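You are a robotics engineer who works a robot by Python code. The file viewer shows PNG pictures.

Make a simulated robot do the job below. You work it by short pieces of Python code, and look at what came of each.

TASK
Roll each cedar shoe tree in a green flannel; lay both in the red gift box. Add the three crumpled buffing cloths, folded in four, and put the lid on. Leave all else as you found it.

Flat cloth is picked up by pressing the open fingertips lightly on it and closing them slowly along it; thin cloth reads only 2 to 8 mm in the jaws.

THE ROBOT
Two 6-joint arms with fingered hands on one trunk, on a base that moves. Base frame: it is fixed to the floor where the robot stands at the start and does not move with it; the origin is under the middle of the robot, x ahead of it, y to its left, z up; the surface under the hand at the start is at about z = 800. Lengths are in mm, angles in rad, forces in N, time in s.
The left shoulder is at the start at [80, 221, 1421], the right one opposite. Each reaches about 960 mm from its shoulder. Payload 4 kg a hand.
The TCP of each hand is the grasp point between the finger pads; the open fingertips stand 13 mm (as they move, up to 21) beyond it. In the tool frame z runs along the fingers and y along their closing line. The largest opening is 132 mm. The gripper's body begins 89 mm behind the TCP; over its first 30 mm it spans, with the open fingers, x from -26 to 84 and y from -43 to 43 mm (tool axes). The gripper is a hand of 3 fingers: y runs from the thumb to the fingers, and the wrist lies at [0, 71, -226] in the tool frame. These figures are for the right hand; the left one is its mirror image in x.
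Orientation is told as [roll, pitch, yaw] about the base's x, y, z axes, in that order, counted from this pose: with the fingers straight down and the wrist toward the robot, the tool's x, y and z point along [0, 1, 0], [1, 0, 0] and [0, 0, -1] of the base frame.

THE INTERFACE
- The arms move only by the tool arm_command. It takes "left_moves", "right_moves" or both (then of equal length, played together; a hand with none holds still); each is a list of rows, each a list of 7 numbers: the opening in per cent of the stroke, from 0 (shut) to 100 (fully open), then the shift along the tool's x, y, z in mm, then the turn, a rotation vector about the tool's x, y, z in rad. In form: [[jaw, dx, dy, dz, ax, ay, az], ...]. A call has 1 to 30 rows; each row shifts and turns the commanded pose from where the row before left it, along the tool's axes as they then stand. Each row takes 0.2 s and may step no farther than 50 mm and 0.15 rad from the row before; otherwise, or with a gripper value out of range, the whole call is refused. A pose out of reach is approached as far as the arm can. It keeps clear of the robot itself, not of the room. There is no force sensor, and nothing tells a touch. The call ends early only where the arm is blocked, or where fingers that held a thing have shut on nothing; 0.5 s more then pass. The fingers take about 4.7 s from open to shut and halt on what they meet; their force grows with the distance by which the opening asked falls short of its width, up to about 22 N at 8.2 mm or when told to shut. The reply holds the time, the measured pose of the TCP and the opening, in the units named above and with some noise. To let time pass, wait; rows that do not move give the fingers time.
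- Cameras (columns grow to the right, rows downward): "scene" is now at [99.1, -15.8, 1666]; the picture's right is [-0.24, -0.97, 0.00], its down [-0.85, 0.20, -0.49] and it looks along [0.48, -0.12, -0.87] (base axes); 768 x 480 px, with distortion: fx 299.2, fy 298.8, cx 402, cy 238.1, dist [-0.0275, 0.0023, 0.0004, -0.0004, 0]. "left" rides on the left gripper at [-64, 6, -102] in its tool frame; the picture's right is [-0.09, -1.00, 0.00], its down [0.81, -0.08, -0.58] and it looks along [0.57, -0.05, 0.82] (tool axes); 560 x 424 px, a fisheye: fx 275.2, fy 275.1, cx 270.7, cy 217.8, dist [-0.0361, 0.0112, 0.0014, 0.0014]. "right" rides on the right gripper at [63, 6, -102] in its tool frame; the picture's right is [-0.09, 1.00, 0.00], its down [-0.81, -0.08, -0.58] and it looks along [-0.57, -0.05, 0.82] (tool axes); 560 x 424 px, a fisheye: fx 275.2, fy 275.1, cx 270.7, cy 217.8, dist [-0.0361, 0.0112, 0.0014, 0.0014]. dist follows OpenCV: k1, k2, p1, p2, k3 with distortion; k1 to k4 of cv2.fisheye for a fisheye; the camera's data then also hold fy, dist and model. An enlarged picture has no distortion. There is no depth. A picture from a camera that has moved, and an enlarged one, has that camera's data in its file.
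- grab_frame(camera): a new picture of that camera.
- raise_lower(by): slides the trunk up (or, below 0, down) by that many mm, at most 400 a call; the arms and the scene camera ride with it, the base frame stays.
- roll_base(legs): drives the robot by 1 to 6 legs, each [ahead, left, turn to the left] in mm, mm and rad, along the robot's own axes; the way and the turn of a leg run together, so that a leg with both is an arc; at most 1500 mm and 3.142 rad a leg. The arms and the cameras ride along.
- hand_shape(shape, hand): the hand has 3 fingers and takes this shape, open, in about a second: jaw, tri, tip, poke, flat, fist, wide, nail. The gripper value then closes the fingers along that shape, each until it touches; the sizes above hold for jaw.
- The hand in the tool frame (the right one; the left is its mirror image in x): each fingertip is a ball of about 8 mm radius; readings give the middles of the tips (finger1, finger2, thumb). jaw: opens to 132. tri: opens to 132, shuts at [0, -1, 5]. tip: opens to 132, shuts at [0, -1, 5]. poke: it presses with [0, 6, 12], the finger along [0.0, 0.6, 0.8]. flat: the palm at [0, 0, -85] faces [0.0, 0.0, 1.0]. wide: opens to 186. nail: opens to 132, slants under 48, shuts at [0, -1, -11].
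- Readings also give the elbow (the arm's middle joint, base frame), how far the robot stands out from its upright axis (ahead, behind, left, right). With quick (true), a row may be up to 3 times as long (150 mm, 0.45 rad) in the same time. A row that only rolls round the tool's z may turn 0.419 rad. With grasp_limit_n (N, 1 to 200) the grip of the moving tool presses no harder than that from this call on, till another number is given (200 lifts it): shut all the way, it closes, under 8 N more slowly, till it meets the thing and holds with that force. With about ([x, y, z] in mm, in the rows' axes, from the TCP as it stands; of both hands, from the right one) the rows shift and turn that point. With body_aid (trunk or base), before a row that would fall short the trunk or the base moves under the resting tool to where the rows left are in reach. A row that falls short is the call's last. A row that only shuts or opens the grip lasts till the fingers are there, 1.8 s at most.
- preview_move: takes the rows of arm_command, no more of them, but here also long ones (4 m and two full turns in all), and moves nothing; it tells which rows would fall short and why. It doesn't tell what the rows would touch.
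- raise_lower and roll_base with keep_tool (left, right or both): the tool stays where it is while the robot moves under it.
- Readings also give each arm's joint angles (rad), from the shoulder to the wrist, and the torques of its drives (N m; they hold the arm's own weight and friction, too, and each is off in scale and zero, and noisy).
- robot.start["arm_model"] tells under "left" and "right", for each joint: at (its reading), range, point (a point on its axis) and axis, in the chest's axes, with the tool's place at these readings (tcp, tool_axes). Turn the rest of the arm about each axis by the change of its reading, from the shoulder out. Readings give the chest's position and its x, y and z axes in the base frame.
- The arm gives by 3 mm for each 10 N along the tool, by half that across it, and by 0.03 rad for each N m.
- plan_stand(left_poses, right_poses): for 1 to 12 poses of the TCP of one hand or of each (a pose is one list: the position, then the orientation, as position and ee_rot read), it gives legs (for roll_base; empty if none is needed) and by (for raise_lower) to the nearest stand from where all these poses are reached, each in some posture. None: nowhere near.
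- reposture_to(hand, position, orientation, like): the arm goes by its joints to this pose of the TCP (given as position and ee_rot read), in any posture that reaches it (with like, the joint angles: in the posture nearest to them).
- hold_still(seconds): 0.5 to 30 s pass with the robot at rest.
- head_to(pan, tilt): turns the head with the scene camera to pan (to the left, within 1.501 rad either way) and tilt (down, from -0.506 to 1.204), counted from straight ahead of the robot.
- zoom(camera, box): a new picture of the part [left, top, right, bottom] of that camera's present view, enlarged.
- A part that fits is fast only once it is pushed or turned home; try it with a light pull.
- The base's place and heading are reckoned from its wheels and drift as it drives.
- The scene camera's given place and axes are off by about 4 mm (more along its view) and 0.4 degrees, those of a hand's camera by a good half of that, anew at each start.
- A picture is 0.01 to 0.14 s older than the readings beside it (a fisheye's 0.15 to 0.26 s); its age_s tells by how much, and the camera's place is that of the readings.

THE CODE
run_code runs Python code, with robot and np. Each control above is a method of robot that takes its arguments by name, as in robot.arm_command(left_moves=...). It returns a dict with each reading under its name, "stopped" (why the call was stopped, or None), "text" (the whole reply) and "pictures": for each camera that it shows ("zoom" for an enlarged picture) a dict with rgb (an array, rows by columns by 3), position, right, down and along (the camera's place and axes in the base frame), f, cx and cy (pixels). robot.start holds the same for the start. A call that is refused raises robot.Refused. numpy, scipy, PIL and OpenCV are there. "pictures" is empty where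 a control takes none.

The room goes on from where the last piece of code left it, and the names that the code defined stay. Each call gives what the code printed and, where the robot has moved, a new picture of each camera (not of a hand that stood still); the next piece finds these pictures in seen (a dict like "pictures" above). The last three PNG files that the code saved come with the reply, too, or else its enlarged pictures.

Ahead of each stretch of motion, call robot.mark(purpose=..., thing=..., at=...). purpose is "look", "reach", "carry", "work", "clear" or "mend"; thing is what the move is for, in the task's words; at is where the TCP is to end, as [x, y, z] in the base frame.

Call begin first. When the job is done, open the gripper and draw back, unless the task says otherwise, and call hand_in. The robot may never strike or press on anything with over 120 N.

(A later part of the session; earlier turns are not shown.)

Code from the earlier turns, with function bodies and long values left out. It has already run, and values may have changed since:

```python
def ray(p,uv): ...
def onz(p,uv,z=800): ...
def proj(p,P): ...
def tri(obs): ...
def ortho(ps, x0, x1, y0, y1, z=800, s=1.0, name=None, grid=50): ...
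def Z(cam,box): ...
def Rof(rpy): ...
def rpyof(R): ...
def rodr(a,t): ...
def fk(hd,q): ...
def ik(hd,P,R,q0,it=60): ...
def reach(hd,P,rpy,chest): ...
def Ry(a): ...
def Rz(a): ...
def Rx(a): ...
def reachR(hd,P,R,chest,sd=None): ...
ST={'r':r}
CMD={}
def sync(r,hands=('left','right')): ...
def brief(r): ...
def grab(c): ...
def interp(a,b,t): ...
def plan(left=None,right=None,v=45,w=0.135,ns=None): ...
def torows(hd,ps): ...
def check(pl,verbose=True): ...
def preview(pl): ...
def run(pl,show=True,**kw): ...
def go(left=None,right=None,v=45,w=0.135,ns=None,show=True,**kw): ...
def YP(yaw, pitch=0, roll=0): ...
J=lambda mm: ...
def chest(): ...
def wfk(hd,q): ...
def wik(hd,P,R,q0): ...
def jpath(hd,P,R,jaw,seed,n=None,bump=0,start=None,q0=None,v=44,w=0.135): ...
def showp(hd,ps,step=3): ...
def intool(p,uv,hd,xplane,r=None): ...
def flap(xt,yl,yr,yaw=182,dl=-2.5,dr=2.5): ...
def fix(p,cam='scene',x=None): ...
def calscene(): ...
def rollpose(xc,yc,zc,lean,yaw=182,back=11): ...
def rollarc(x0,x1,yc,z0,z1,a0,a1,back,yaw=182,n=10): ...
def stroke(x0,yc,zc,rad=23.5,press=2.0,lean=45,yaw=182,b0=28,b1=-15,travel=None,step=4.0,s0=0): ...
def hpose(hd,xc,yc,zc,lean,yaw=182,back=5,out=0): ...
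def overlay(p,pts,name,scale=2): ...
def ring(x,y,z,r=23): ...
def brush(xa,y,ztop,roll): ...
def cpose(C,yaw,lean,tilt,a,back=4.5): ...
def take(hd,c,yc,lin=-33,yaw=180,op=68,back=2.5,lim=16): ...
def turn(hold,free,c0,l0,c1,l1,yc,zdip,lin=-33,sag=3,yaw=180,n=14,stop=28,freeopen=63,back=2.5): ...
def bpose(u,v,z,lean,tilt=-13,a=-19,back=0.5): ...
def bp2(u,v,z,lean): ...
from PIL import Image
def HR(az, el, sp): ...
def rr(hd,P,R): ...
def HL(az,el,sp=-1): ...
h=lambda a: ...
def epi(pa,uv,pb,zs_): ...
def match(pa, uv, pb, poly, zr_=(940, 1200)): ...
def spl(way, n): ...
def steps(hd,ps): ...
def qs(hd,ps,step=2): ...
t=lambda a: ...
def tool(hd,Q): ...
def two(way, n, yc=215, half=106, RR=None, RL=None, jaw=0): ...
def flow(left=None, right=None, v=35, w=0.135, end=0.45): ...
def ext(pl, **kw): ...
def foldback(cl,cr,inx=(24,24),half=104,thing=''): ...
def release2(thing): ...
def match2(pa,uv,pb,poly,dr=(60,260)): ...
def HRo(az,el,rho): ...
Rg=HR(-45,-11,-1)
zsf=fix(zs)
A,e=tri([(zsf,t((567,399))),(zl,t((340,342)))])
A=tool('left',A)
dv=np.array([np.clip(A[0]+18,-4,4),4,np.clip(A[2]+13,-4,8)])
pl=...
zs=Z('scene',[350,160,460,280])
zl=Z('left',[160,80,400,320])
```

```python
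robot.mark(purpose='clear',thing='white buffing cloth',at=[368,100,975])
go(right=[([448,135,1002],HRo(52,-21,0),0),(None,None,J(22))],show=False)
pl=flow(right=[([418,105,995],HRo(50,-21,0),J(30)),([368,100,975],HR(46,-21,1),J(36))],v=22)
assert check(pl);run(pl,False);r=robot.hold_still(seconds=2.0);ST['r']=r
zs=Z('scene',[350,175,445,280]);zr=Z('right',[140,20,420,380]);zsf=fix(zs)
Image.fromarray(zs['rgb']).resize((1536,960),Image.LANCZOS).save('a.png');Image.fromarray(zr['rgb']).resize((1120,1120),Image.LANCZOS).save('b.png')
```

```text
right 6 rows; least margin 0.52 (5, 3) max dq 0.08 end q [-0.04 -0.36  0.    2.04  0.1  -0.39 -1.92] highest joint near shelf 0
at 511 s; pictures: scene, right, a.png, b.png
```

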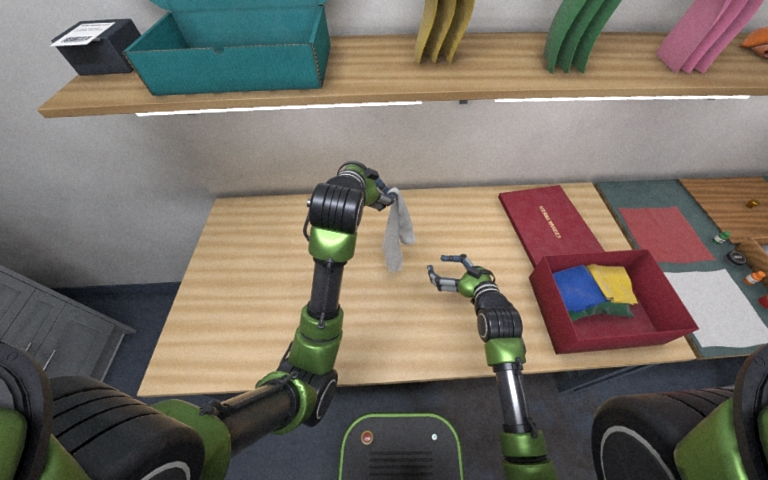

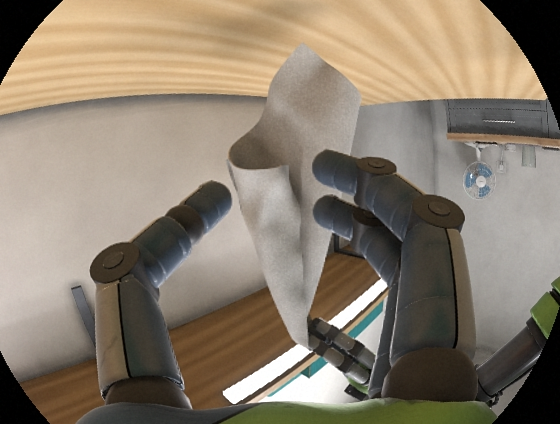

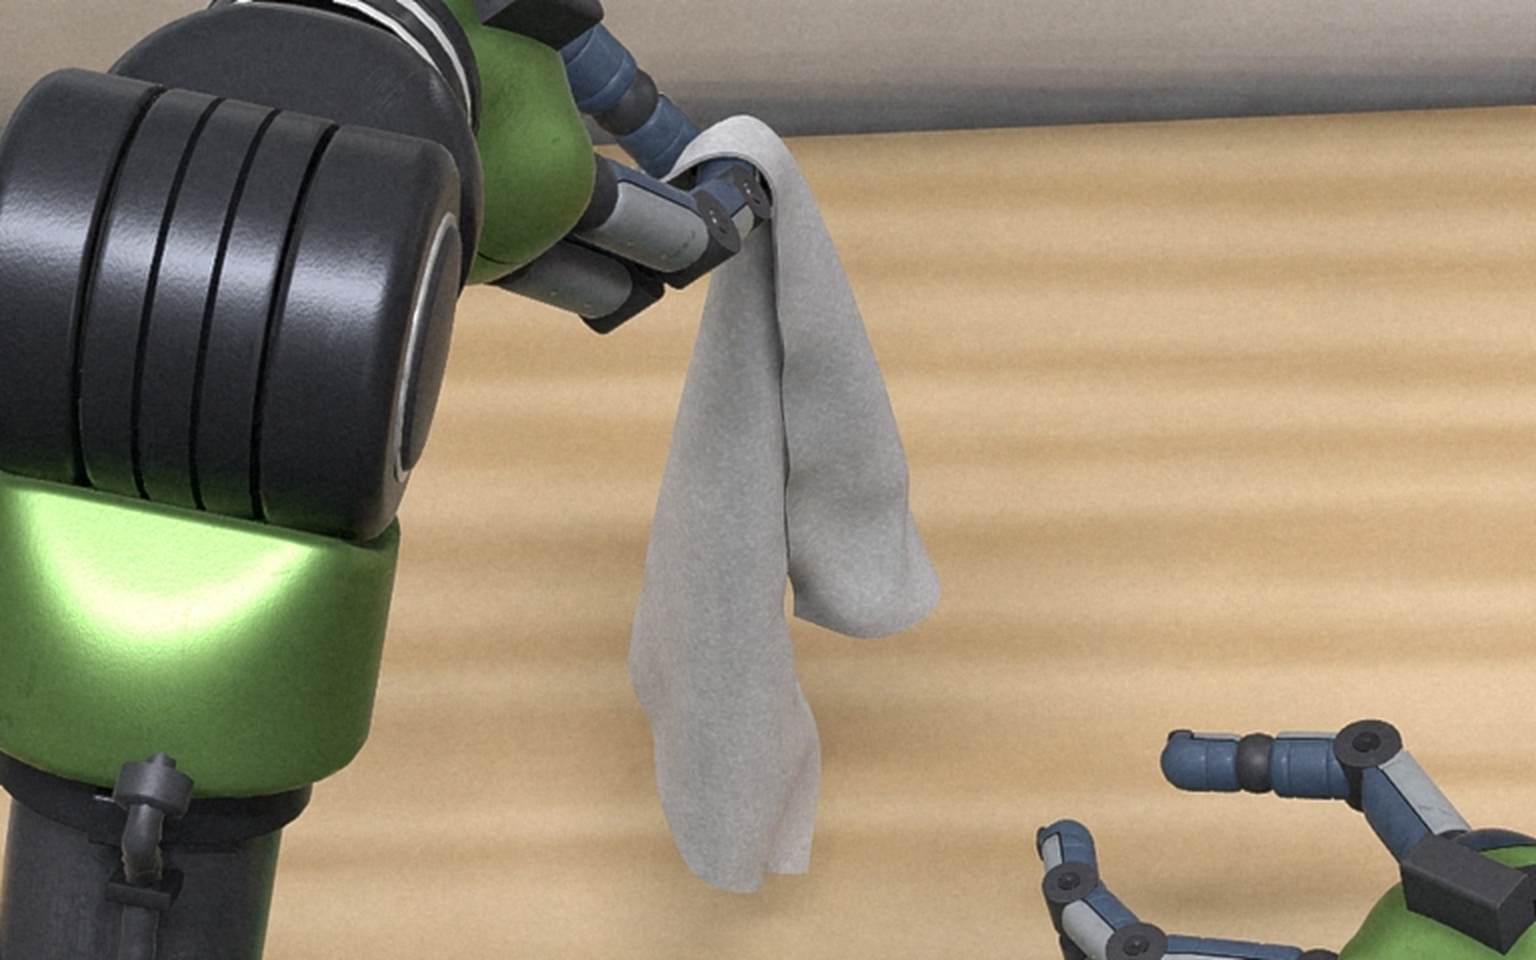

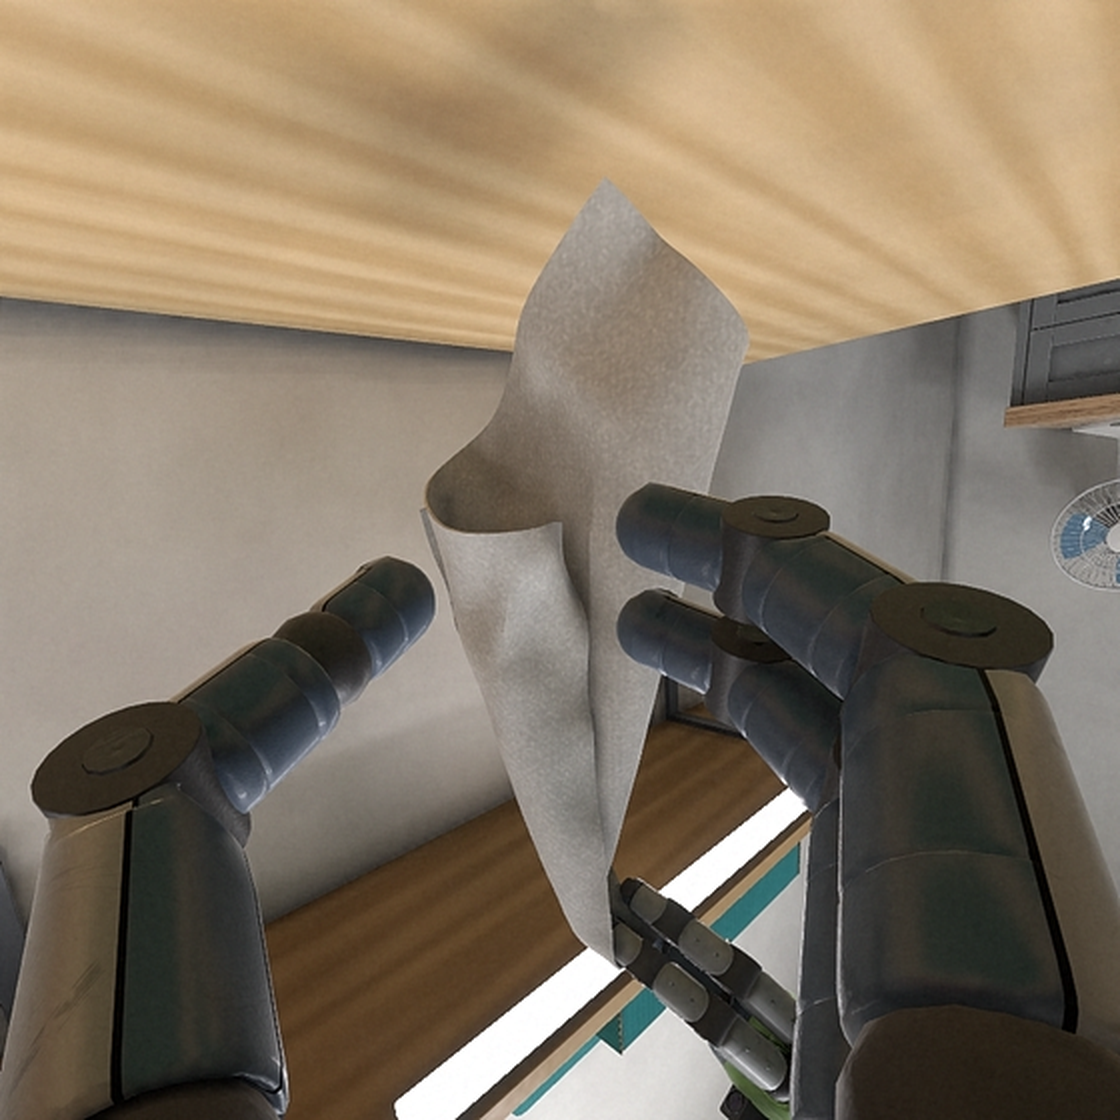

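```python
A,e=tri([(zsf,h((795,615))),(zr,h((560,522)))]);print('A',A,e)
lo=np.array([(560,522),(520,530),(480,534),(445,527),(428,505),(428,485),(445,460),(480,435),(500,405),(515,360),(522,310),(555,245),(605,178)])/2
for s in ((835,630),(875,638),(915,625),(940,595)): print('low',s,match(zsf,h(s),zr,lo[:7],(930,1010)))
eu=np.array([(560,522),(565,565),(582,610),(589,680),(594,760),(603,850)])/2
for s in ((791,575),(786,520),(785,440),(780,350)): print('up',s,match(zsf,h(s),zr,eu,(950,1150)))
sil=np.array([(750,340),(735,400),(712,480),(688,570),(662,670),(635,760),(612,860)])/2
for s in ((715,600),(720,500),(730,400),(730,750)): print('front flute',s,match(zsf,h(s),zr,sil,(880,1150)))
print('lowest',tri([(zsf,h((808,873))),(zr,h((605,178)))]))
zl=Z('left',[150,0,330,180]);Image.fromarray(zl['rgb']).resize((840,840),Image.LANCZOS).save('a.png')
zr2=Z('right',[215,120,335,260]);Image.fromarray(zr2['rgb']).resize((1000,1000),Image.LANCZOS).save('b.png')
```

```text
A [449.44 202.47 966.09] [0.5, 0.5]
low (835, 630) (array([444.09, 189.61, 965.85]), np.float64(0.1))
low (875, 638) (array([440.72, 177.07, 966.  ]), np.float64(0.3))
low (915, 625) (array([445.5 , 164.26, 966.  ]), np.float64(0.2))
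low (940, 595) (array([468.55, 154.64, 949.69]), np.float64(0.1))
up (791, 575) (array([442.51, 203.41, 998.08]), np.float64(0.1))
up (786, 520) (array([ 441.62,  204.8 , 1027.31]), np.float64(0.2))
up (785, 440) (array([ 441.59,  204.89, 1065.38]), np.float64(0.3))
up (780, 350) (array([ 441.17,  206.04, 1105.38]), np.float64(0.2))
front flute (715, 600) (array([ 416.77,  225.97, 1021.75]), np.float64(0.3))
front flute (720, 500) (array([ 427.87,  223.68, 1055.5 ]), np.float64(0.4))
front flute (730, 400) (array([ 436.97,  220.08, 1089.25]), np.float64(0.4))
front flute (730, 750) (array([398.1 , 222.74, 968.79]), np.float64(0.2))
lowest (array([416.02, 198.68, 859.75]), [0.5, 0.5])
at 514 s; pictures: a.png, b.png
```

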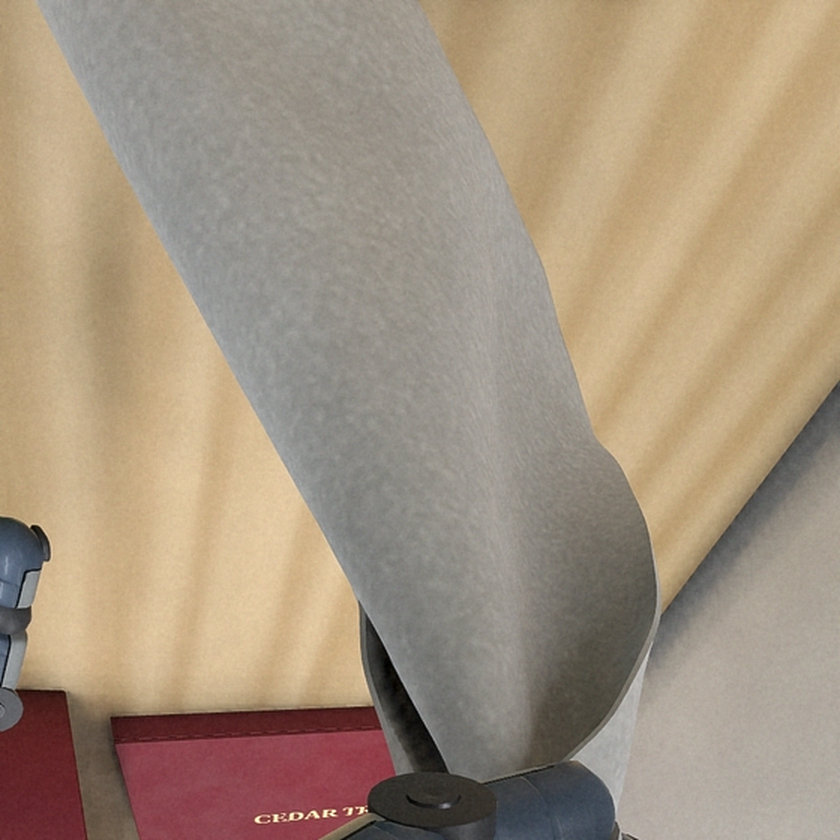

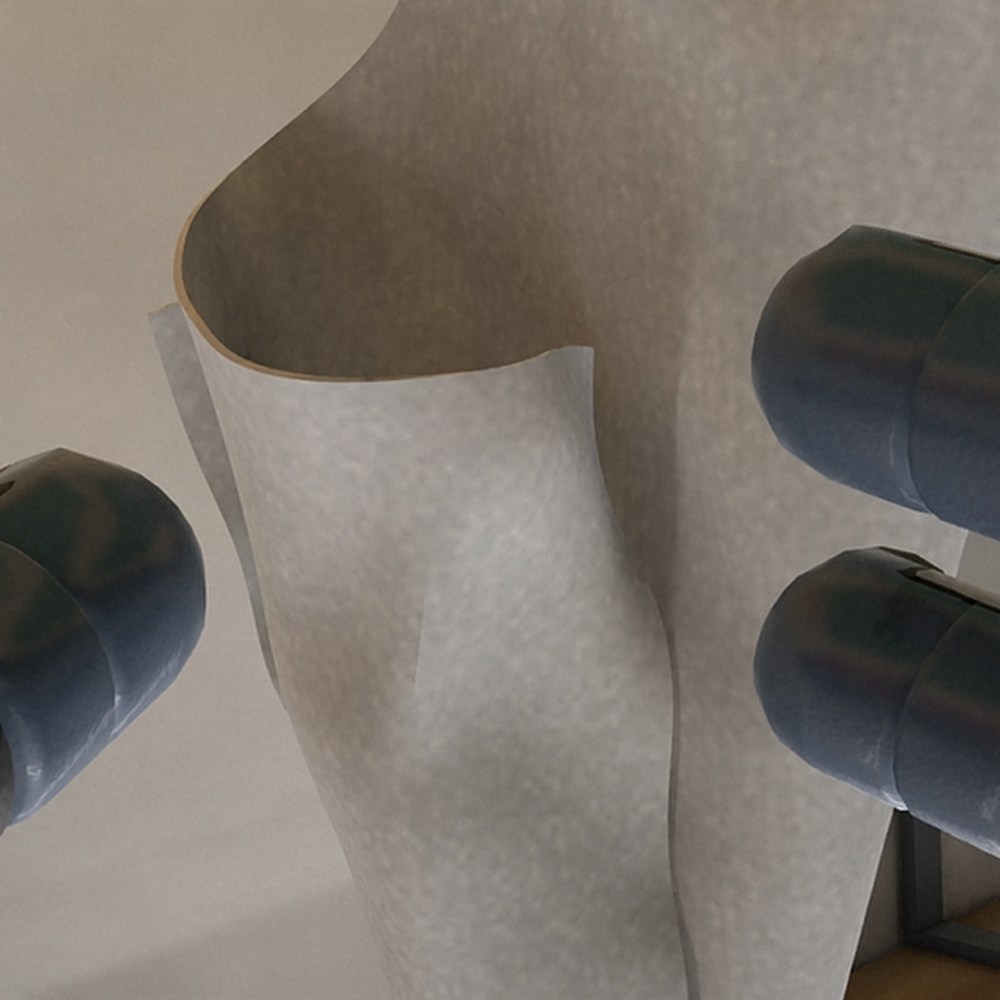

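```python
def fpose(F,az,el,rho,op):
    R=HRo(az,el,rho);return (np.array(F,float)-R@np.array([0,(op+17)/2,5]),R,J(op))
def showf(F,az,el,rho,op):
    P,R,j=fpose(F,az,el,rho,op);w=(op+17)/2
    print((az,el,rho,op),'TCP',P.round(),'tips',(P+R@[-12,w,5]).round(),(P+R@[12,w,5]).round(),'thumb',(P+R@[0,-w,4]).round(),'knuckle',(P+R@[-12,w*0.55+46,-46]).round(),'wrist',(P+R@[0,71,-226]).round(),'cam',(P+R@[84,6,-110]).round())
    print('      ',[(np.round(q,2).tolist(),round(m,2)) for q,m in rr('right',P,R)])
for az in (0,6):
  for el,rho in ((8,62),(4,66)):
    showf([460,184,980],az,el,rho,64)
showf([415,184,945],3,6,64,64);showf([440,175,982],10,0,40,50);showf([425,160,984],25,-8,0,30)
```

```text
(0, 8, 62, 64) TCP [ 450.  165. 1015.] tips [459. 195. 986.] [461. 173. 974.] thumb [ 449.  146. 1051.] knuckle [412. 208. 954.] wrist [235. 198. 921.] cam [347.  94. 955.]
       [([-0.6, 0.04, 0.0, 1.27, -2.44, -1.36, -0.31], np.float64(0.42)), ([-0.6, 0.04, 0.0, 1.27, 0.7, 1.36, 2.83], np.float64(0.17))]
(0, 4, 66, 64) TCP [ 452.  168. 1017.] tips [460. 195. 985.] [460. 173. 975.] thumb [ 454.  151. 1054.] knuckle [411. 206. 956.] wrist [232. 196. 936.] cam [345.  93. 969.]
       [([-0.6, 0.01, 0.0, 1.34, -2.43, -1.26, -0.42], np.float64(0.43)), ([-0.6, 0.01, 0.0, 1.34, 0.71, 1.26, 2.72], np.float64(0.28))]
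(6, 8, 62, 64) TCP [ 452.  164. 1015.] tips [458. 194. 986.] [462. 174. 974.] thumb [ 453.  145. 1051.] knuckle [410. 203. 954.] wrist [235. 175. 921.] cam [357.  82. 955.]
       [([-0.55, 0.0, 0.0, 1.31, -2.52, -1.26, -0.19], np.float64(0.35)), ([-0.55, 0.0, 0.0, 1.31, 0.63, 1.26, 2.95], np.float64(0.05))]
(6, 4, 66, 64) TCP [ 454.  167. 1017.] tips [459. 195. 985.] [461. 173. 975.] thumb [ 457.  151. 1054.] knuckle [408. 201. 956.] wrist [231. 172. 936.] cam [356.  82. 969.]
       [([-0.54, -0.02, 0.0, 1.38, -2.51, -1.16, -0.29], np.float64(0.35)), ([-0.54, -0.02, 0.0, 1.38, 0.63, 1.16, 2.85], np.float64(0.15))]
(3, 6, 64, 64) TCP [407. 166. 981.] tips [414. 195. 950.] [416. 173. 940.] thumb [ 408.  148. 1017.] knuckle [365. 204. 920.] wrist [188. 185. 894.] cam [306.  88. 927.]
       [([-0.65, -0.05, 0.0, 1.28, -2.46, -1.39, -0.29], np.float64(0.41)), ([-0.65, -0.05, 0.0, 1.28, 0.69, 1.39, 2.85], np.float64(0.15))]
(10, 0, 40, 50) TCP [ 440.  149. 1004.] tips [439. 183. 991.] [441. 167. 973.] thumb [ 448.  124. 1025.] knuckle [384. 197. 971.] wrist [208. 163. 958.] cam [340.  81. 935.]
       [([-0.56, -0.11, 0.0, 1.54, -2.15, -1.08, -0.14], np.float64(0.71)), ([-0.56, -0.11, 0.0, 1.54, 0.99, 1.08, 3.0], np.float64(0.0))]
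(25, -8, 0, 30) TCP [430. 137. 985.] tips [427. 161. 996.] [423. 159. 972.] thumb [444. 117. 984.] knuckle [ 366.  171. 1003.] wrist [ 198.  106. 1016.] cam [319.  91. 917.]
       [([-0.41, -0.23, 0.0, 1.82, -1.37, -0.68, -0.26], np.float64(0.75)), ([-0.41, -0.23, 0.0, 1.82, 1.77, 0.68, 2.89], np.float64(0.12))]
at 514 s; pictures: none, as the robot has not moved
```

```python
ps=grab('scene'); pr=grab('right'); pl_=grab('left')
from PIL import Image
Image.fromarray(ps['rgb']).resize((1536,960)).save('s.png')
Image.fromarray(pr['rgb']).resize((1120,848)).save('r.png')
Image.fromarray(pl_['rgb']).resize((1120,848)).save('l.png')
print(brief(ST['r']) if callable(brief) else '')
```

```text
t=511.1 stopped=None base=[-148.1, 210.1, -0.013] chest=[-150.1, 211.5, 1420.9]
 left: p=[449.9, 233.8, 1169.7] rot=[0.662, 0.346, -2.705] w=0.0 q=[-0.34, 0.244, 0.0, 2.239, -0.251, -1.292, -2.313]
    err=[-0.1 -1.2 -0.3] tips=[[-12.1, 3.2, 4.1], [11.9, 4.2, 7.2], [0.2, -5.0, 4.9]] tq=[0.08, 10.39, 1.05, 7.5, -0.16, 1.18, 0.1]
 right: p=[367.5, 100.4, 975.6] rot=[-1.197, -0.002, 2.374] w=36.3 q=[-0.044, -0.37, 0.0, 2.054, 0.091, -0.398, -1.909]
    err=[-0.5  0.4  0.6] tips=[[12.0, 25.6, 4.7], [-12.2, 26.4, 4.6], [-0.5, -27.5, 4.1]] tq=[-0.1, 4.23, -1.95, 7.33, 0.13, 0.91, -0.03]
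None
at 514 s; pictures: s.png, r.png, l.png
```

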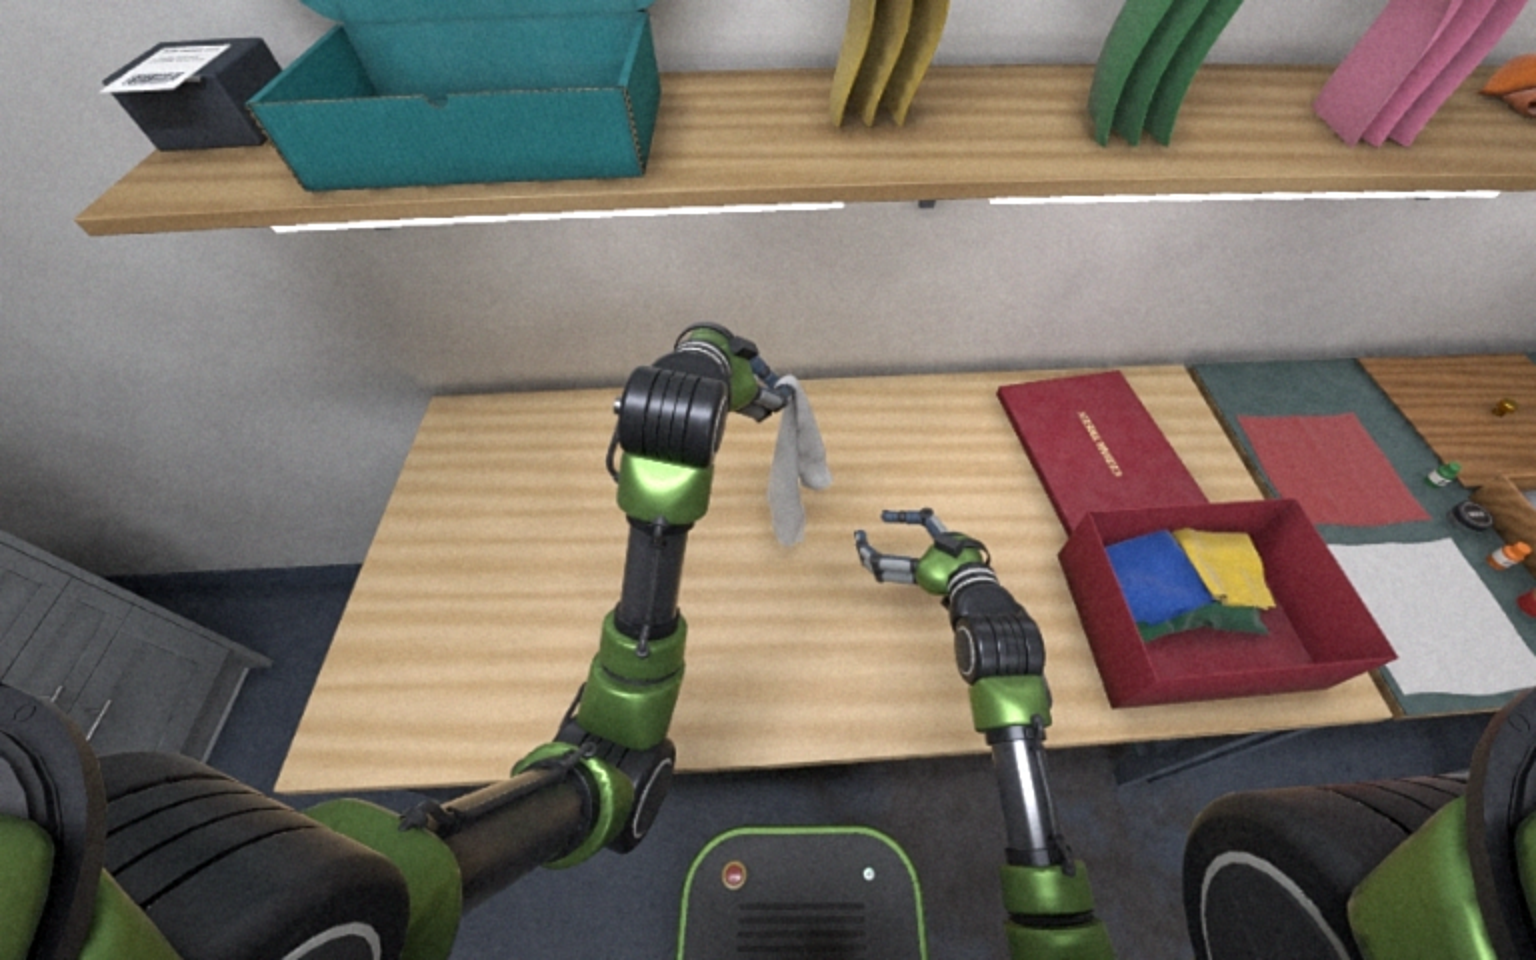

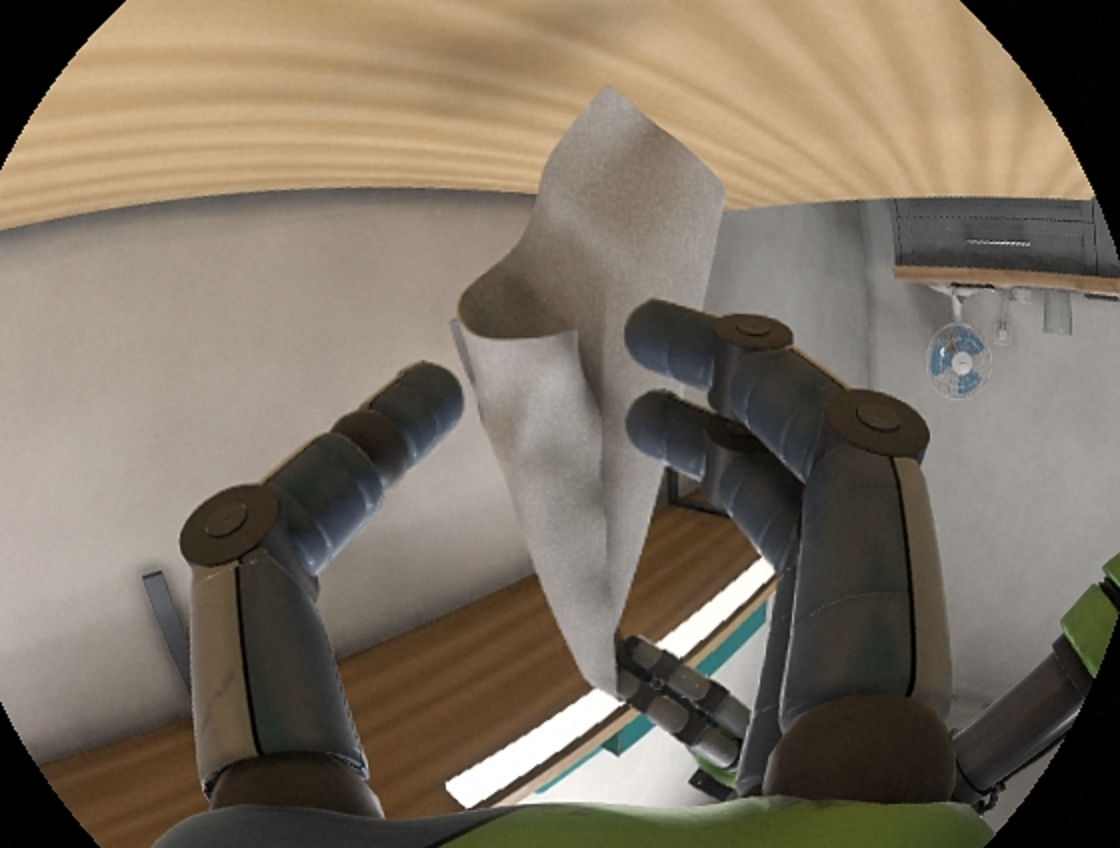

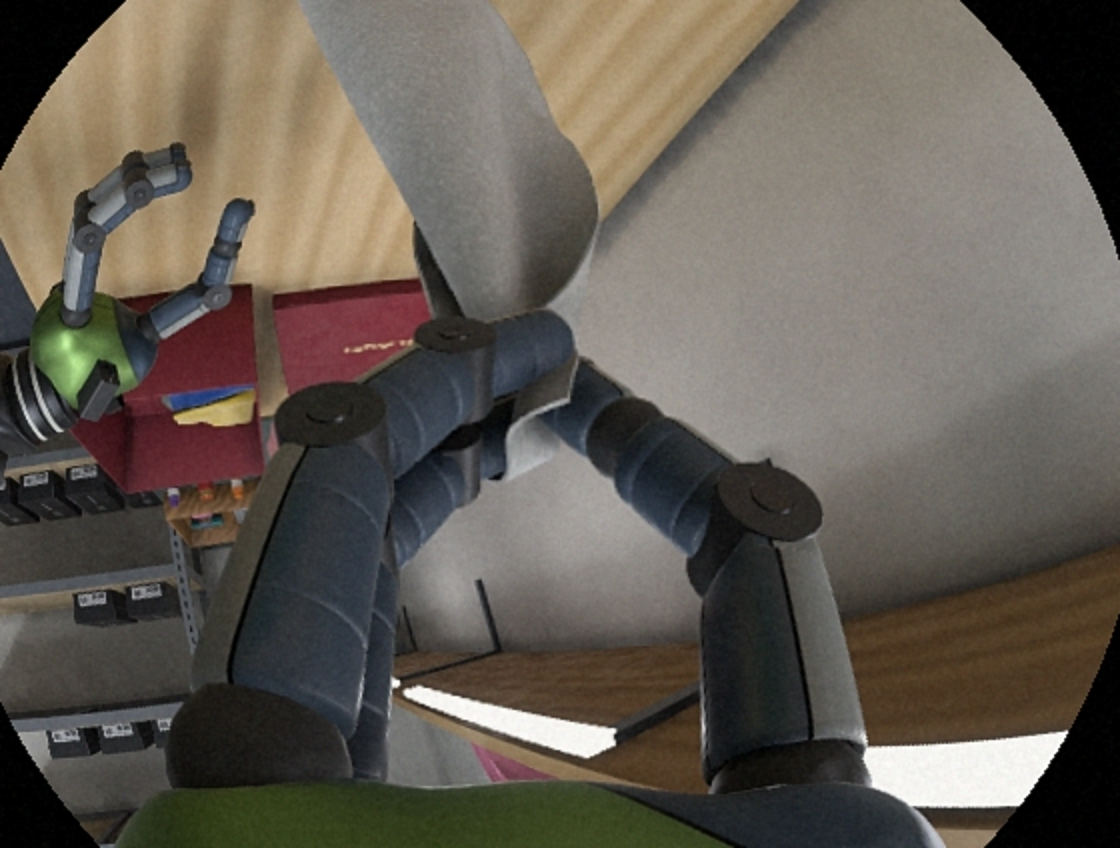

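```python
sync(ST['r'],['right'])
showf([415,184,945],3,6,64,64)
P,R,j=fpose([415,184,945],3,6,64,64)
poses,q1=jpath('right',P,R,j,np.array([-0.65,-0.05,0,1.28,-2.46,-1.39,-0.29]))
for p in poses:
    Pp,Rp,jj=p
    print(Pp.round(), 'f',(Pp+Rp@[0,35,5]).round(),'cam',(Pp+Rp@[84,6,-110]).round(),'wr',(Pp+Rp@[0,71,-226]).round())
print(q1)
z1=Z('scene',[360,180,440,290]); z2=Z('right',[200,100,380,260])
```

```text
(3, 6, 64, 64) TCP [407. 166. 981.] tips [414. 195. 950.] [416. 173. 940.] thumb [ 408.  148. 1017.] knuckle [365. 204. 920.] wrist [188. 185. 894.] cam [306.  88. 927.]
       [([-0.65, -0.05, 0.0, 1.28, -2.46, -1.39, -0.29], np.float64(0.41)), ([-0.65, -0.05, 0.0, 1.28, 0.69, 1.39, 2.85], np.float64(0.15))]
[367. 102. 935.] f [345. 130. 933.] cam [266.   9. 914.] wr [ 178.   10. 1045.]
[366.  97. 898.] f [344. 126. 895.] cam [261.   7. 894.] wr [ 185.   22. 1031.]
[365.  88. 867.] f [345. 117. 863.] cam [256.   3. 878.] wr [ 191.   35. 1018.]
[367.  76. 842.] f [348. 105. 836.] cam [254.  -1. 867.] wr [ 196.   49. 1004.]
[370.  61. 827.] f [353.  91. 817.] cam [253.  -5. 860.] wr [199.  63. 991.]
[376.  48. 820.] f [362.  77. 807.] cam [255.  -8. 857.] wr [202.  78. 978.]
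[385.  38. 823.] f [372.  66. 806.] cam [259.  -8. 858.] wr [204.  92. 966.]
[393.  33. 832.] f [383.  60. 812.] cam [264.  -7. 862.] wr [204. 105. 955.]
[402.  34. 847.] f [395.  59. 824.] cam [270.  -2. 868.] wr [204. 117. 945.]
[411.  40. 866.] f [405.  63. 840.] cam [277.   5. 875.] wr [203. 129. 936.]
[417.  52. 886.] f [414.  73. 858.] cam [284.  14. 883.] wr [201. 140. 927.]
[421.  68. 907.] f [420.  88. 877.] cam [290.  25. 892.] wr [199. 150. 920.]
[422.  89. 928.] f [424. 107. 897.] cam [296.  39. 901.] wr [197. 160. 912.]
[420. 112. 946.] f [424. 129. 916.] cam [300.  53. 910.] wr [194. 169. 906.]
[415. 138. 965.] f [421. 154. 934.] cam [304.  70. 919.] wr [191. 177. 899.]
[407. 166. 981.] f [415. 182. 950.] cam [306.  88. 927.] wr [188. 185. 894.]
[-0.65 -0.05  0.    1.28 -2.46 -1.39 -0.29]
at 514 s; pictures: 609_zoom.png, 610_zoom.png
```

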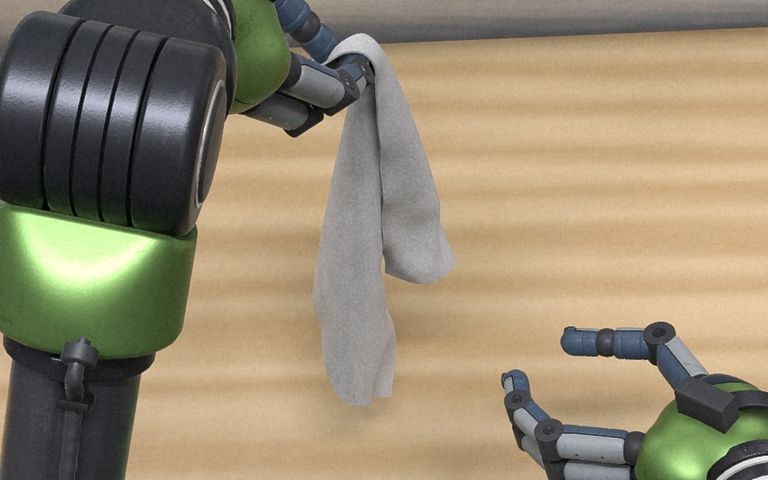

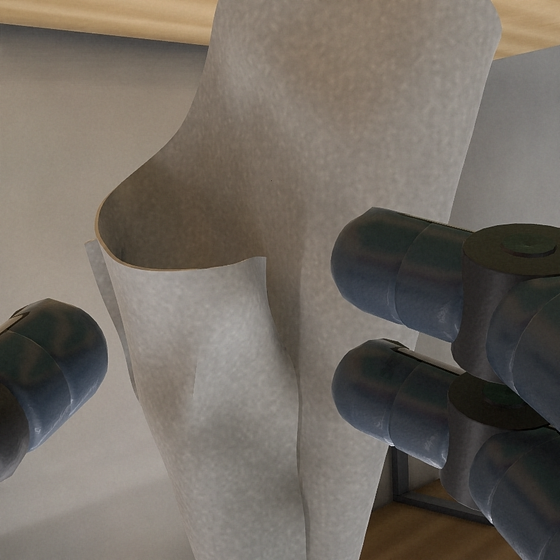

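```python
way=[([378,112,978],HRo(22,-12,18),J(46)),([395,145,980],HRo(9,-2,44),J(58)),fpose([415,184,945],3,6,64,64)]
pl=flow(right=way,v=30,w=0.125)
o=qs('right',pl['right'],1)
for p in pl['right']:
    Pp,Rp,jj=p
    print(Pp.round(), 'f',(Pp+Rp@[0,35,5]).round(),'cam',(Pp+Rp@[84,6,-110]).round(),'wr',(Pp+Rp@[0,71,-226]).round())
print(check(pl)); preview(pl)
```

```text
right 0 [370. 102. 976.] [-0.13 -0.39  0.    2.03 -0.47 -0.32 -1.38] 0.0 wrist [ 160.   19. 1047.]
right 1 [372. 104. 977.] [-0.23 -0.4   0.    2.   -1.09 -0.37 -0.77] 0.1 wrist [ 151.   41. 1034.]
right 2 [374. 107. 977.] [-0.33 -0.39  0.    1.96 -1.46 -0.52 -0.43] 0.0 wrist [ 146.   64. 1020.]
right 3 [378. 111. 978.] [-0.43 -0.37  0.    1.9  -1.66 -0.69 -0.27] 0.0 wrist [ 144.   87. 1005.]
right 4 [381. 118. 978.] [-0.5  -0.34  0.    1.83 -1.8  -0.83 -0.21] 0.1 wrist [145. 108. 990.]
right 5 [385. 125. 979.] [-0.55 -0.3   0.    1.76 -1.91 -0.95 -0.18] 0.0 wrist [149. 126. 975.]
right 6 [389. 133. 979.] [-0.59 -0.26  0.    1.68 -2.01 -1.04 -0.18] 0.0 wrist [153. 141. 961.]
right 7 [393. 141. 980.] [-0.62 -0.22  0.    1.6  -2.11 -1.12 -0.19] 0.0 wrist [159. 153. 947.]
right 8 [397. 148. 980.] [-0.64 -0.18  0.    1.53 -2.2  -1.19 -0.2 ] 0.0 wrist [165. 164. 933.]
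right 9 [400. 155. 980.] [-0.65 -0.13  0.    1.44 -2.29 -1.26 -0.23] 0.0 wrist [173. 173. 920.]
right 10 [404. 161. 981.] [-0.65 -0.09  0.    1.36 -2.37 -1.32 -0.26] 0.0 wrist [180. 180. 907.]
right 11 [407. 166. 981.] [-0.65 -0.05  0.    1.28 -2.46 -1.39 -0.29] 0.0 wrist [188. 185. 894.]
[370. 102. 976.] f [350. 131. 972.] cam [268.  17. 934.] wr [ 159.   19. 1047.]
[372. 104. 977.] f [355. 134. 970.] cam [267.  26. 930.] wr [ 151.   41. 1034.]
[374. 107. 977.] f [361. 138. 969.] cam [267.  36. 925.] wr [ 145.   65. 1020.]
[378. 111. 978.] f [367. 143. 967.] cam [270.  45. 921.] wr [ 144.   87. 1005.]
[381. 118. 978.] f [373. 149. 964.] cam [274.  54. 919.] wr [145. 108. 990.]
[385. 125. 979.] f [380. 155. 962.] cam [279.  60. 918.] wr [148. 126. 975.]
[389. 133. 979.] f [386. 162. 959.] cam [284.  66. 918.] wr [153. 141. 961.]
[393. 141. 980.] f [392. 167. 957.] cam [290.  71. 918.] wr [159. 153. 947.]
[397. 148. 980.] f [398. 173. 955.] cam [295.  76. 920.] wr [165. 164. 933.]
[400. 155. 980.] f [404. 177. 953.] cam [299.  80. 922.] wr [172. 173. 920.]
[404. 161. 981.] f [409. 180. 951.] cam [303.  84. 925.] wr [180. 181. 907.]
[407. 166. 981.] f [415. 182. 950.] cam [306.  88. 927.] wr [188. 185. 894.]
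right 12 rows; least margin 0.41 (11, 4) max dq 0.62 end q [-0.65 -0.05  0.    1.28 -2.46 -1.39 -0.29] highest joint near shelf 0
True
every row is in reach
right fingertips at the last pose, as now bent (base frame): [[415.0, 167.0, 953.0], [413.0, 188.0, 963.0], [409.0, 154.0, 1005.0]]
at 514 s; pictures: scene
```

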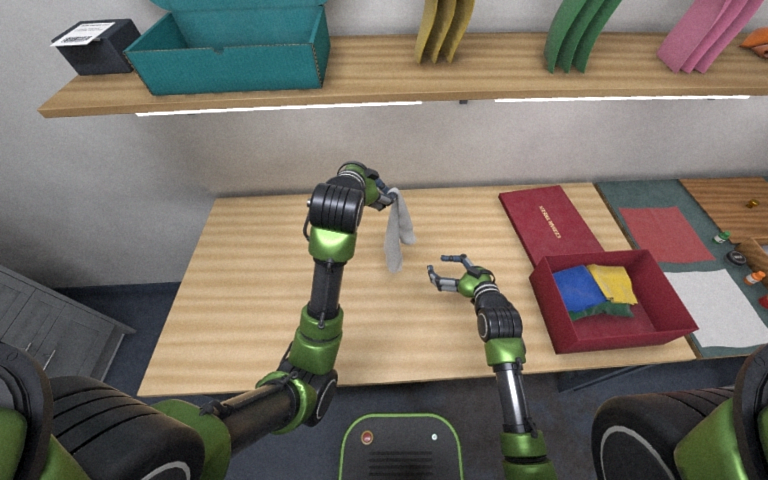

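```python
robot.mark(purpose='reach',thing='white buffing cloth, second corner',at=[407,166,981])
r=run(pl)
z1=Z('scene',[360,180,450,290]); z2=Z('right',[140,60,420,300])
```

```text
t=516.9 stopped=None base=[-148.1, 210.1, -0.013] chest=[-149.5, 212.0, 1420.9]
 left: p=[449.9, 234.3, 1169.6] rot=[0.662, 0.346, -2.705] w=0.0 q=[-0.34, 0.244, 0.0, 2.241, -0.253, -1.292, -2.313]
    err=[-0.1 -0.7 -0.4] tips=[[-12.1, 3.2, 4.1], [11.9, 4.2, 7.2], [0.2, -5.0, 4.9]] tq=[-0.01, 9.98, 0.86, 7.86, -0.13, 1.18, 0.09]
 right: p=[407.3, 166.2, 981.0] rot=[-1.817, 1.108, 1.403] w=63.2 q=[-0.651, -0.056, 0.0, 1.285, -2.459, -1.391, -0.297]
    err=[0.14 0.39 0.32] tips=[[11.7, 39.5, 4.9], [-12.1, 39.1, 5.6], [-0.3, -40.9, 4.1]] tq=[0.2, 10.17, -2.15, 6.23, -0.75, -0.55, -0.05]
at 517 s; pictures: scene, right, 614_zoom.png, 615_zoom.png
```

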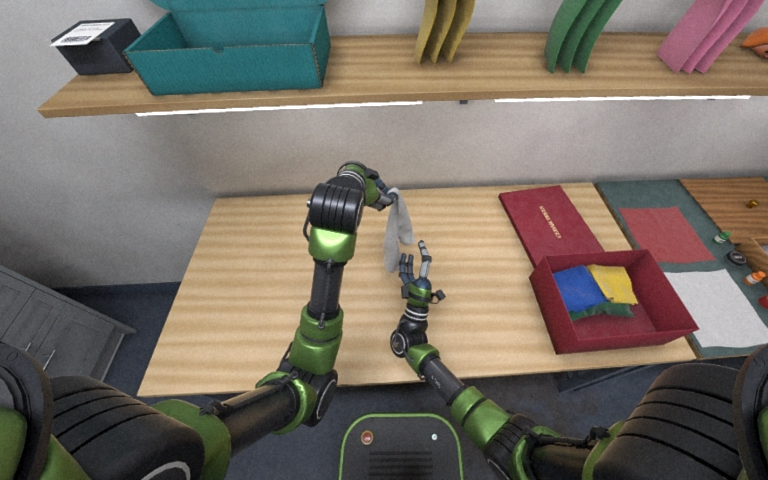

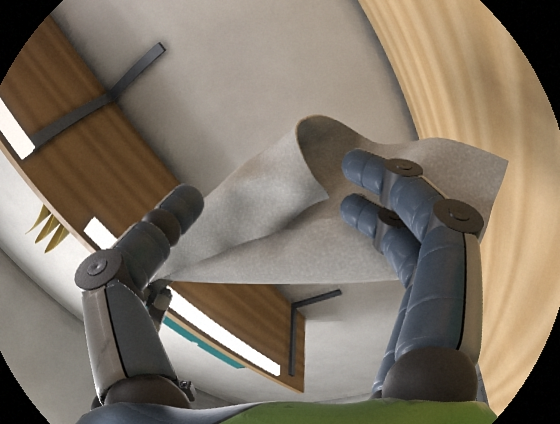

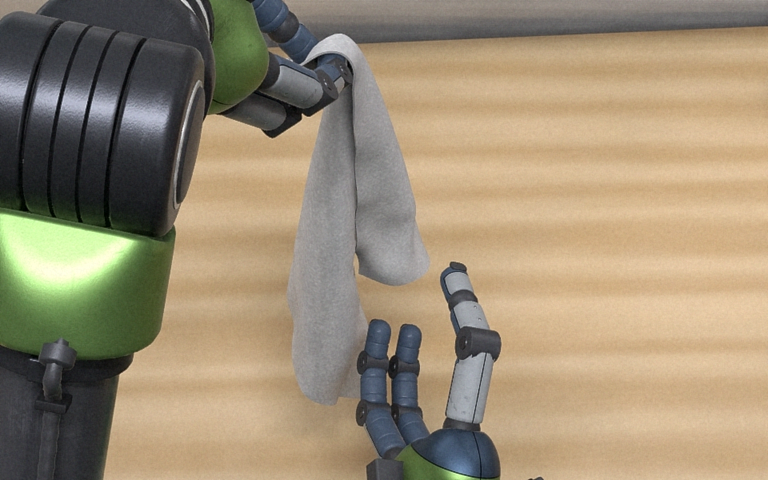

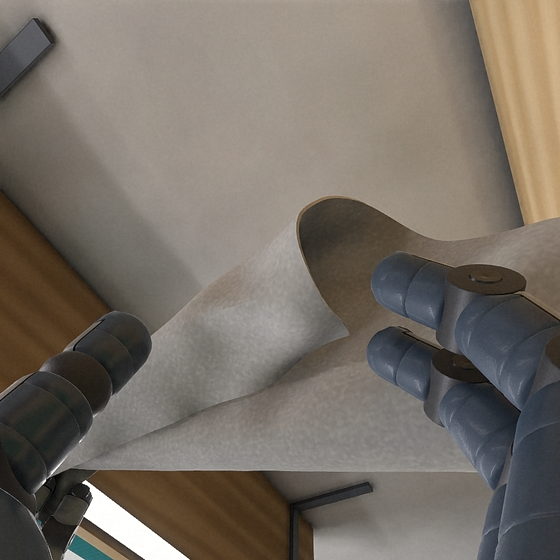

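```python
z1=Z('scene',[390,225,430,265]); z2=Z('right',[270,100,370,220])
print(z1['rgb'].shape,z2['rgb'].shape)
```

```text
(480, 768, 3) (560, 560, 3)
at 517 s; pictures: 617_zoom.png, 618_zoom.png
```

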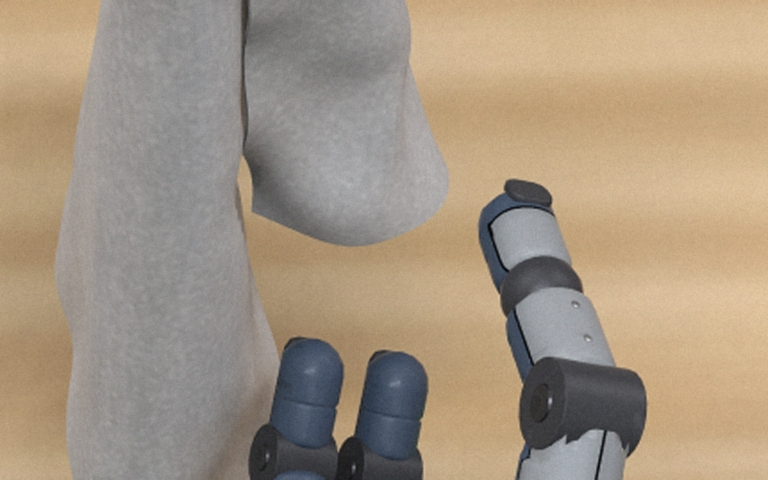

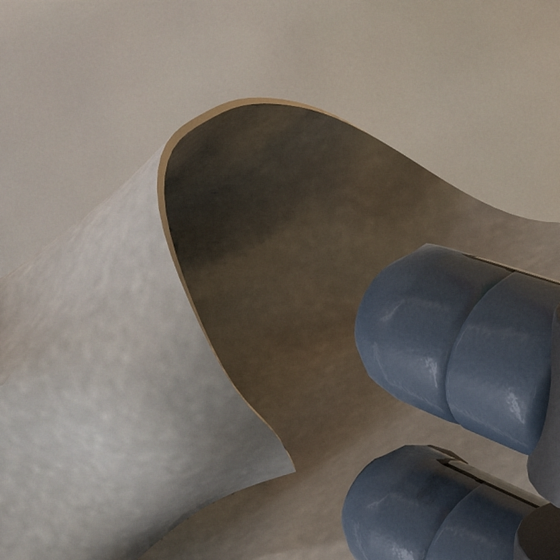

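```python
s=fix(z1)
print('A',tri([(s,(252,212)),(z2,(295,472))]))
rim=np.array([(295,472),(283,445),(240,395),(205,335),(175,265),(160,195),(170,145),(215,108),(265,98),(330,112),(400,155),(470,200),(550,222)],float)
for uv in [(275,220),(310,236),(355,246),(400,237),(435,215),(448,190)]:
    try: print(uv,match(s,uv,z2,rim,(930,1000)))
    except Exception as e: print(e)
for a in [([445,184,952],3,6,64,64),([460,184,978],3,6,64,64),([440,175,982],10,0,40,50),([425,160,984],25,-8,0,30)]: showf(*a)
```

```text
A (array([448.36, 206.92, 966.28]), [0.4, 0.4])
(275, 220) (array([446.8 , 201.12, 965.4 ]), np.float64(0.3))
(310, 236) (array([442.18, 192.79, 965.13]), np.float64(1.1))
(355, 246) (array([438.91, 182.07, 965.4 ]), np.float64(0.5))
(400, 237) (array([441.45, 171.19, 965.27]), np.float64(0.4))
(435, 215) (array([448.39, 162.47, 964.33]), np.float64(0.2))
(448, 190) (array([462.65, 158.33, 954.5 ]), np.float64(0.2))
(3, 6, 64, 64) TCP [437. 166. 988.] tips [444. 195. 957.] [446. 173. 947.] thumb [ 438.  148. 1024.] knuckle [395. 204. 927.] wrist [218. 185. 901.] cam [336.  88. 934.]
       [([-0.6, 0.0, 0.0, 1.24, -2.48, -1.34, -0.27], np.float64(0.38)), ([-0.6, 0.0, 0.0, 1.24, 0.66, 1.34, 2.88], np.float64(0.13))]
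(3, 6, 64, 64) TCP [ 452.  166. 1014.] tips [459. 195. 983.] [461. 173. 973.] thumb [ 453.  148. 1050.] knuckle [410. 204. 953.] wrist [233. 185. 927.] cam [351.  88. 960.]
       [([-0.57, 0.01, 0.0, 1.32, -2.48, -1.26, -0.3], np.float64(0.39)), ([-0.57, 0.01, 0.0, 1.32, 0.67, 1.26, 2.84], np.float64(0.16))]
(10, 0, 40, 50) TCP [ 440.  149. 1004.] tips [439. 183. 991.] [441. 167. 973.] thumb [ 448.  124. 1025.] knuckle [384. 197. 971.] wrist [208. 163. 958.] cam [340.  81. 935.]
       [([-0.56, -0.11, 0.0, 1.54, -2.15, -1.08, -0.14], np.float64(0.71)), ([-0.56, -0.11, 0.0, 1.54, 0.99, 1.08, 3.0], np.float64(0.0))]
(25, -8, 0, 30) TCP [430. 137. 985.] tips [427. 161. 996.] [423. 159. 972.] thumb [444. 117. 984.] knuckle [ 366.  171. 1003.] wrist [ 198.  106. 1016.] cam [319.  91. 917.]
       [([-0.41, -0.23, 0.0, 1.82, -1.37, -0.68, -0.26], np.float64(0.75)), ([-0.41, -0.23, 0.0, 1.82, 1.77, 0.68, 2.89], np.float64(0.12))]
at 517 s; pictures: none, as the robot has not moved
```

```python
way=[fpose([442,185,944],3,6,64,64),fpose([459,185,958],3,6,64,64),fpose([460,184,979],3,6,64,64)]
pl=flow(right=way,v=18)
assert check(pl,verbose=False)
robot.mark(purpose='reach',thing='white buffing cloth, second corner',at=way[-1][0].round().tolist())
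r=run(pl)
z1=Z('scene',[375,205,435,275]); z2=Z('right',[190,70,410,290])
```

```text
t=518.5 stopped=None base=[-148.1, 210.1, -0.013] chest=[-149.6, 211.9, 1420.9]
 left: p=[449.8, 234.2, 1169.6] rot=[0.663, 0.346, -2.705] w=0.0 q=[-0.34, 0.244, 0.0, 2.241, -0.253, -1.292, -2.313]
    err=[-0.2 -0.8 -0.4] tips=[[-12.1, 3.2, 4.1], [11.9, 4.2, 7.2], [0.2, -5.0, 4.9]] tq=[0.17, 10.8, 1.03, 7.05, -0.18, 1.18, 0.1]
 right: p=[452.7, 166.3, 1014.4] rot=[-1.813, 1.107, 1.407] w=63.2 q=[-0.576, 0.007, 0.0, 1.323, -2.478, -1.265, -0.302]
    err=[ 0.54  0.49 -0.28] tips=[[11.7, 39.5, 4.9], [-12.1, 39.1, 5.6], [-0.3, -40.9, 4.1]] tq=[-0.08, 10.79, -2.11, 6.75, -0.69, -0.47, -0.08]
at 519 s; pictures: scene, right, 620_zoom.png, 621_zoom.png
```

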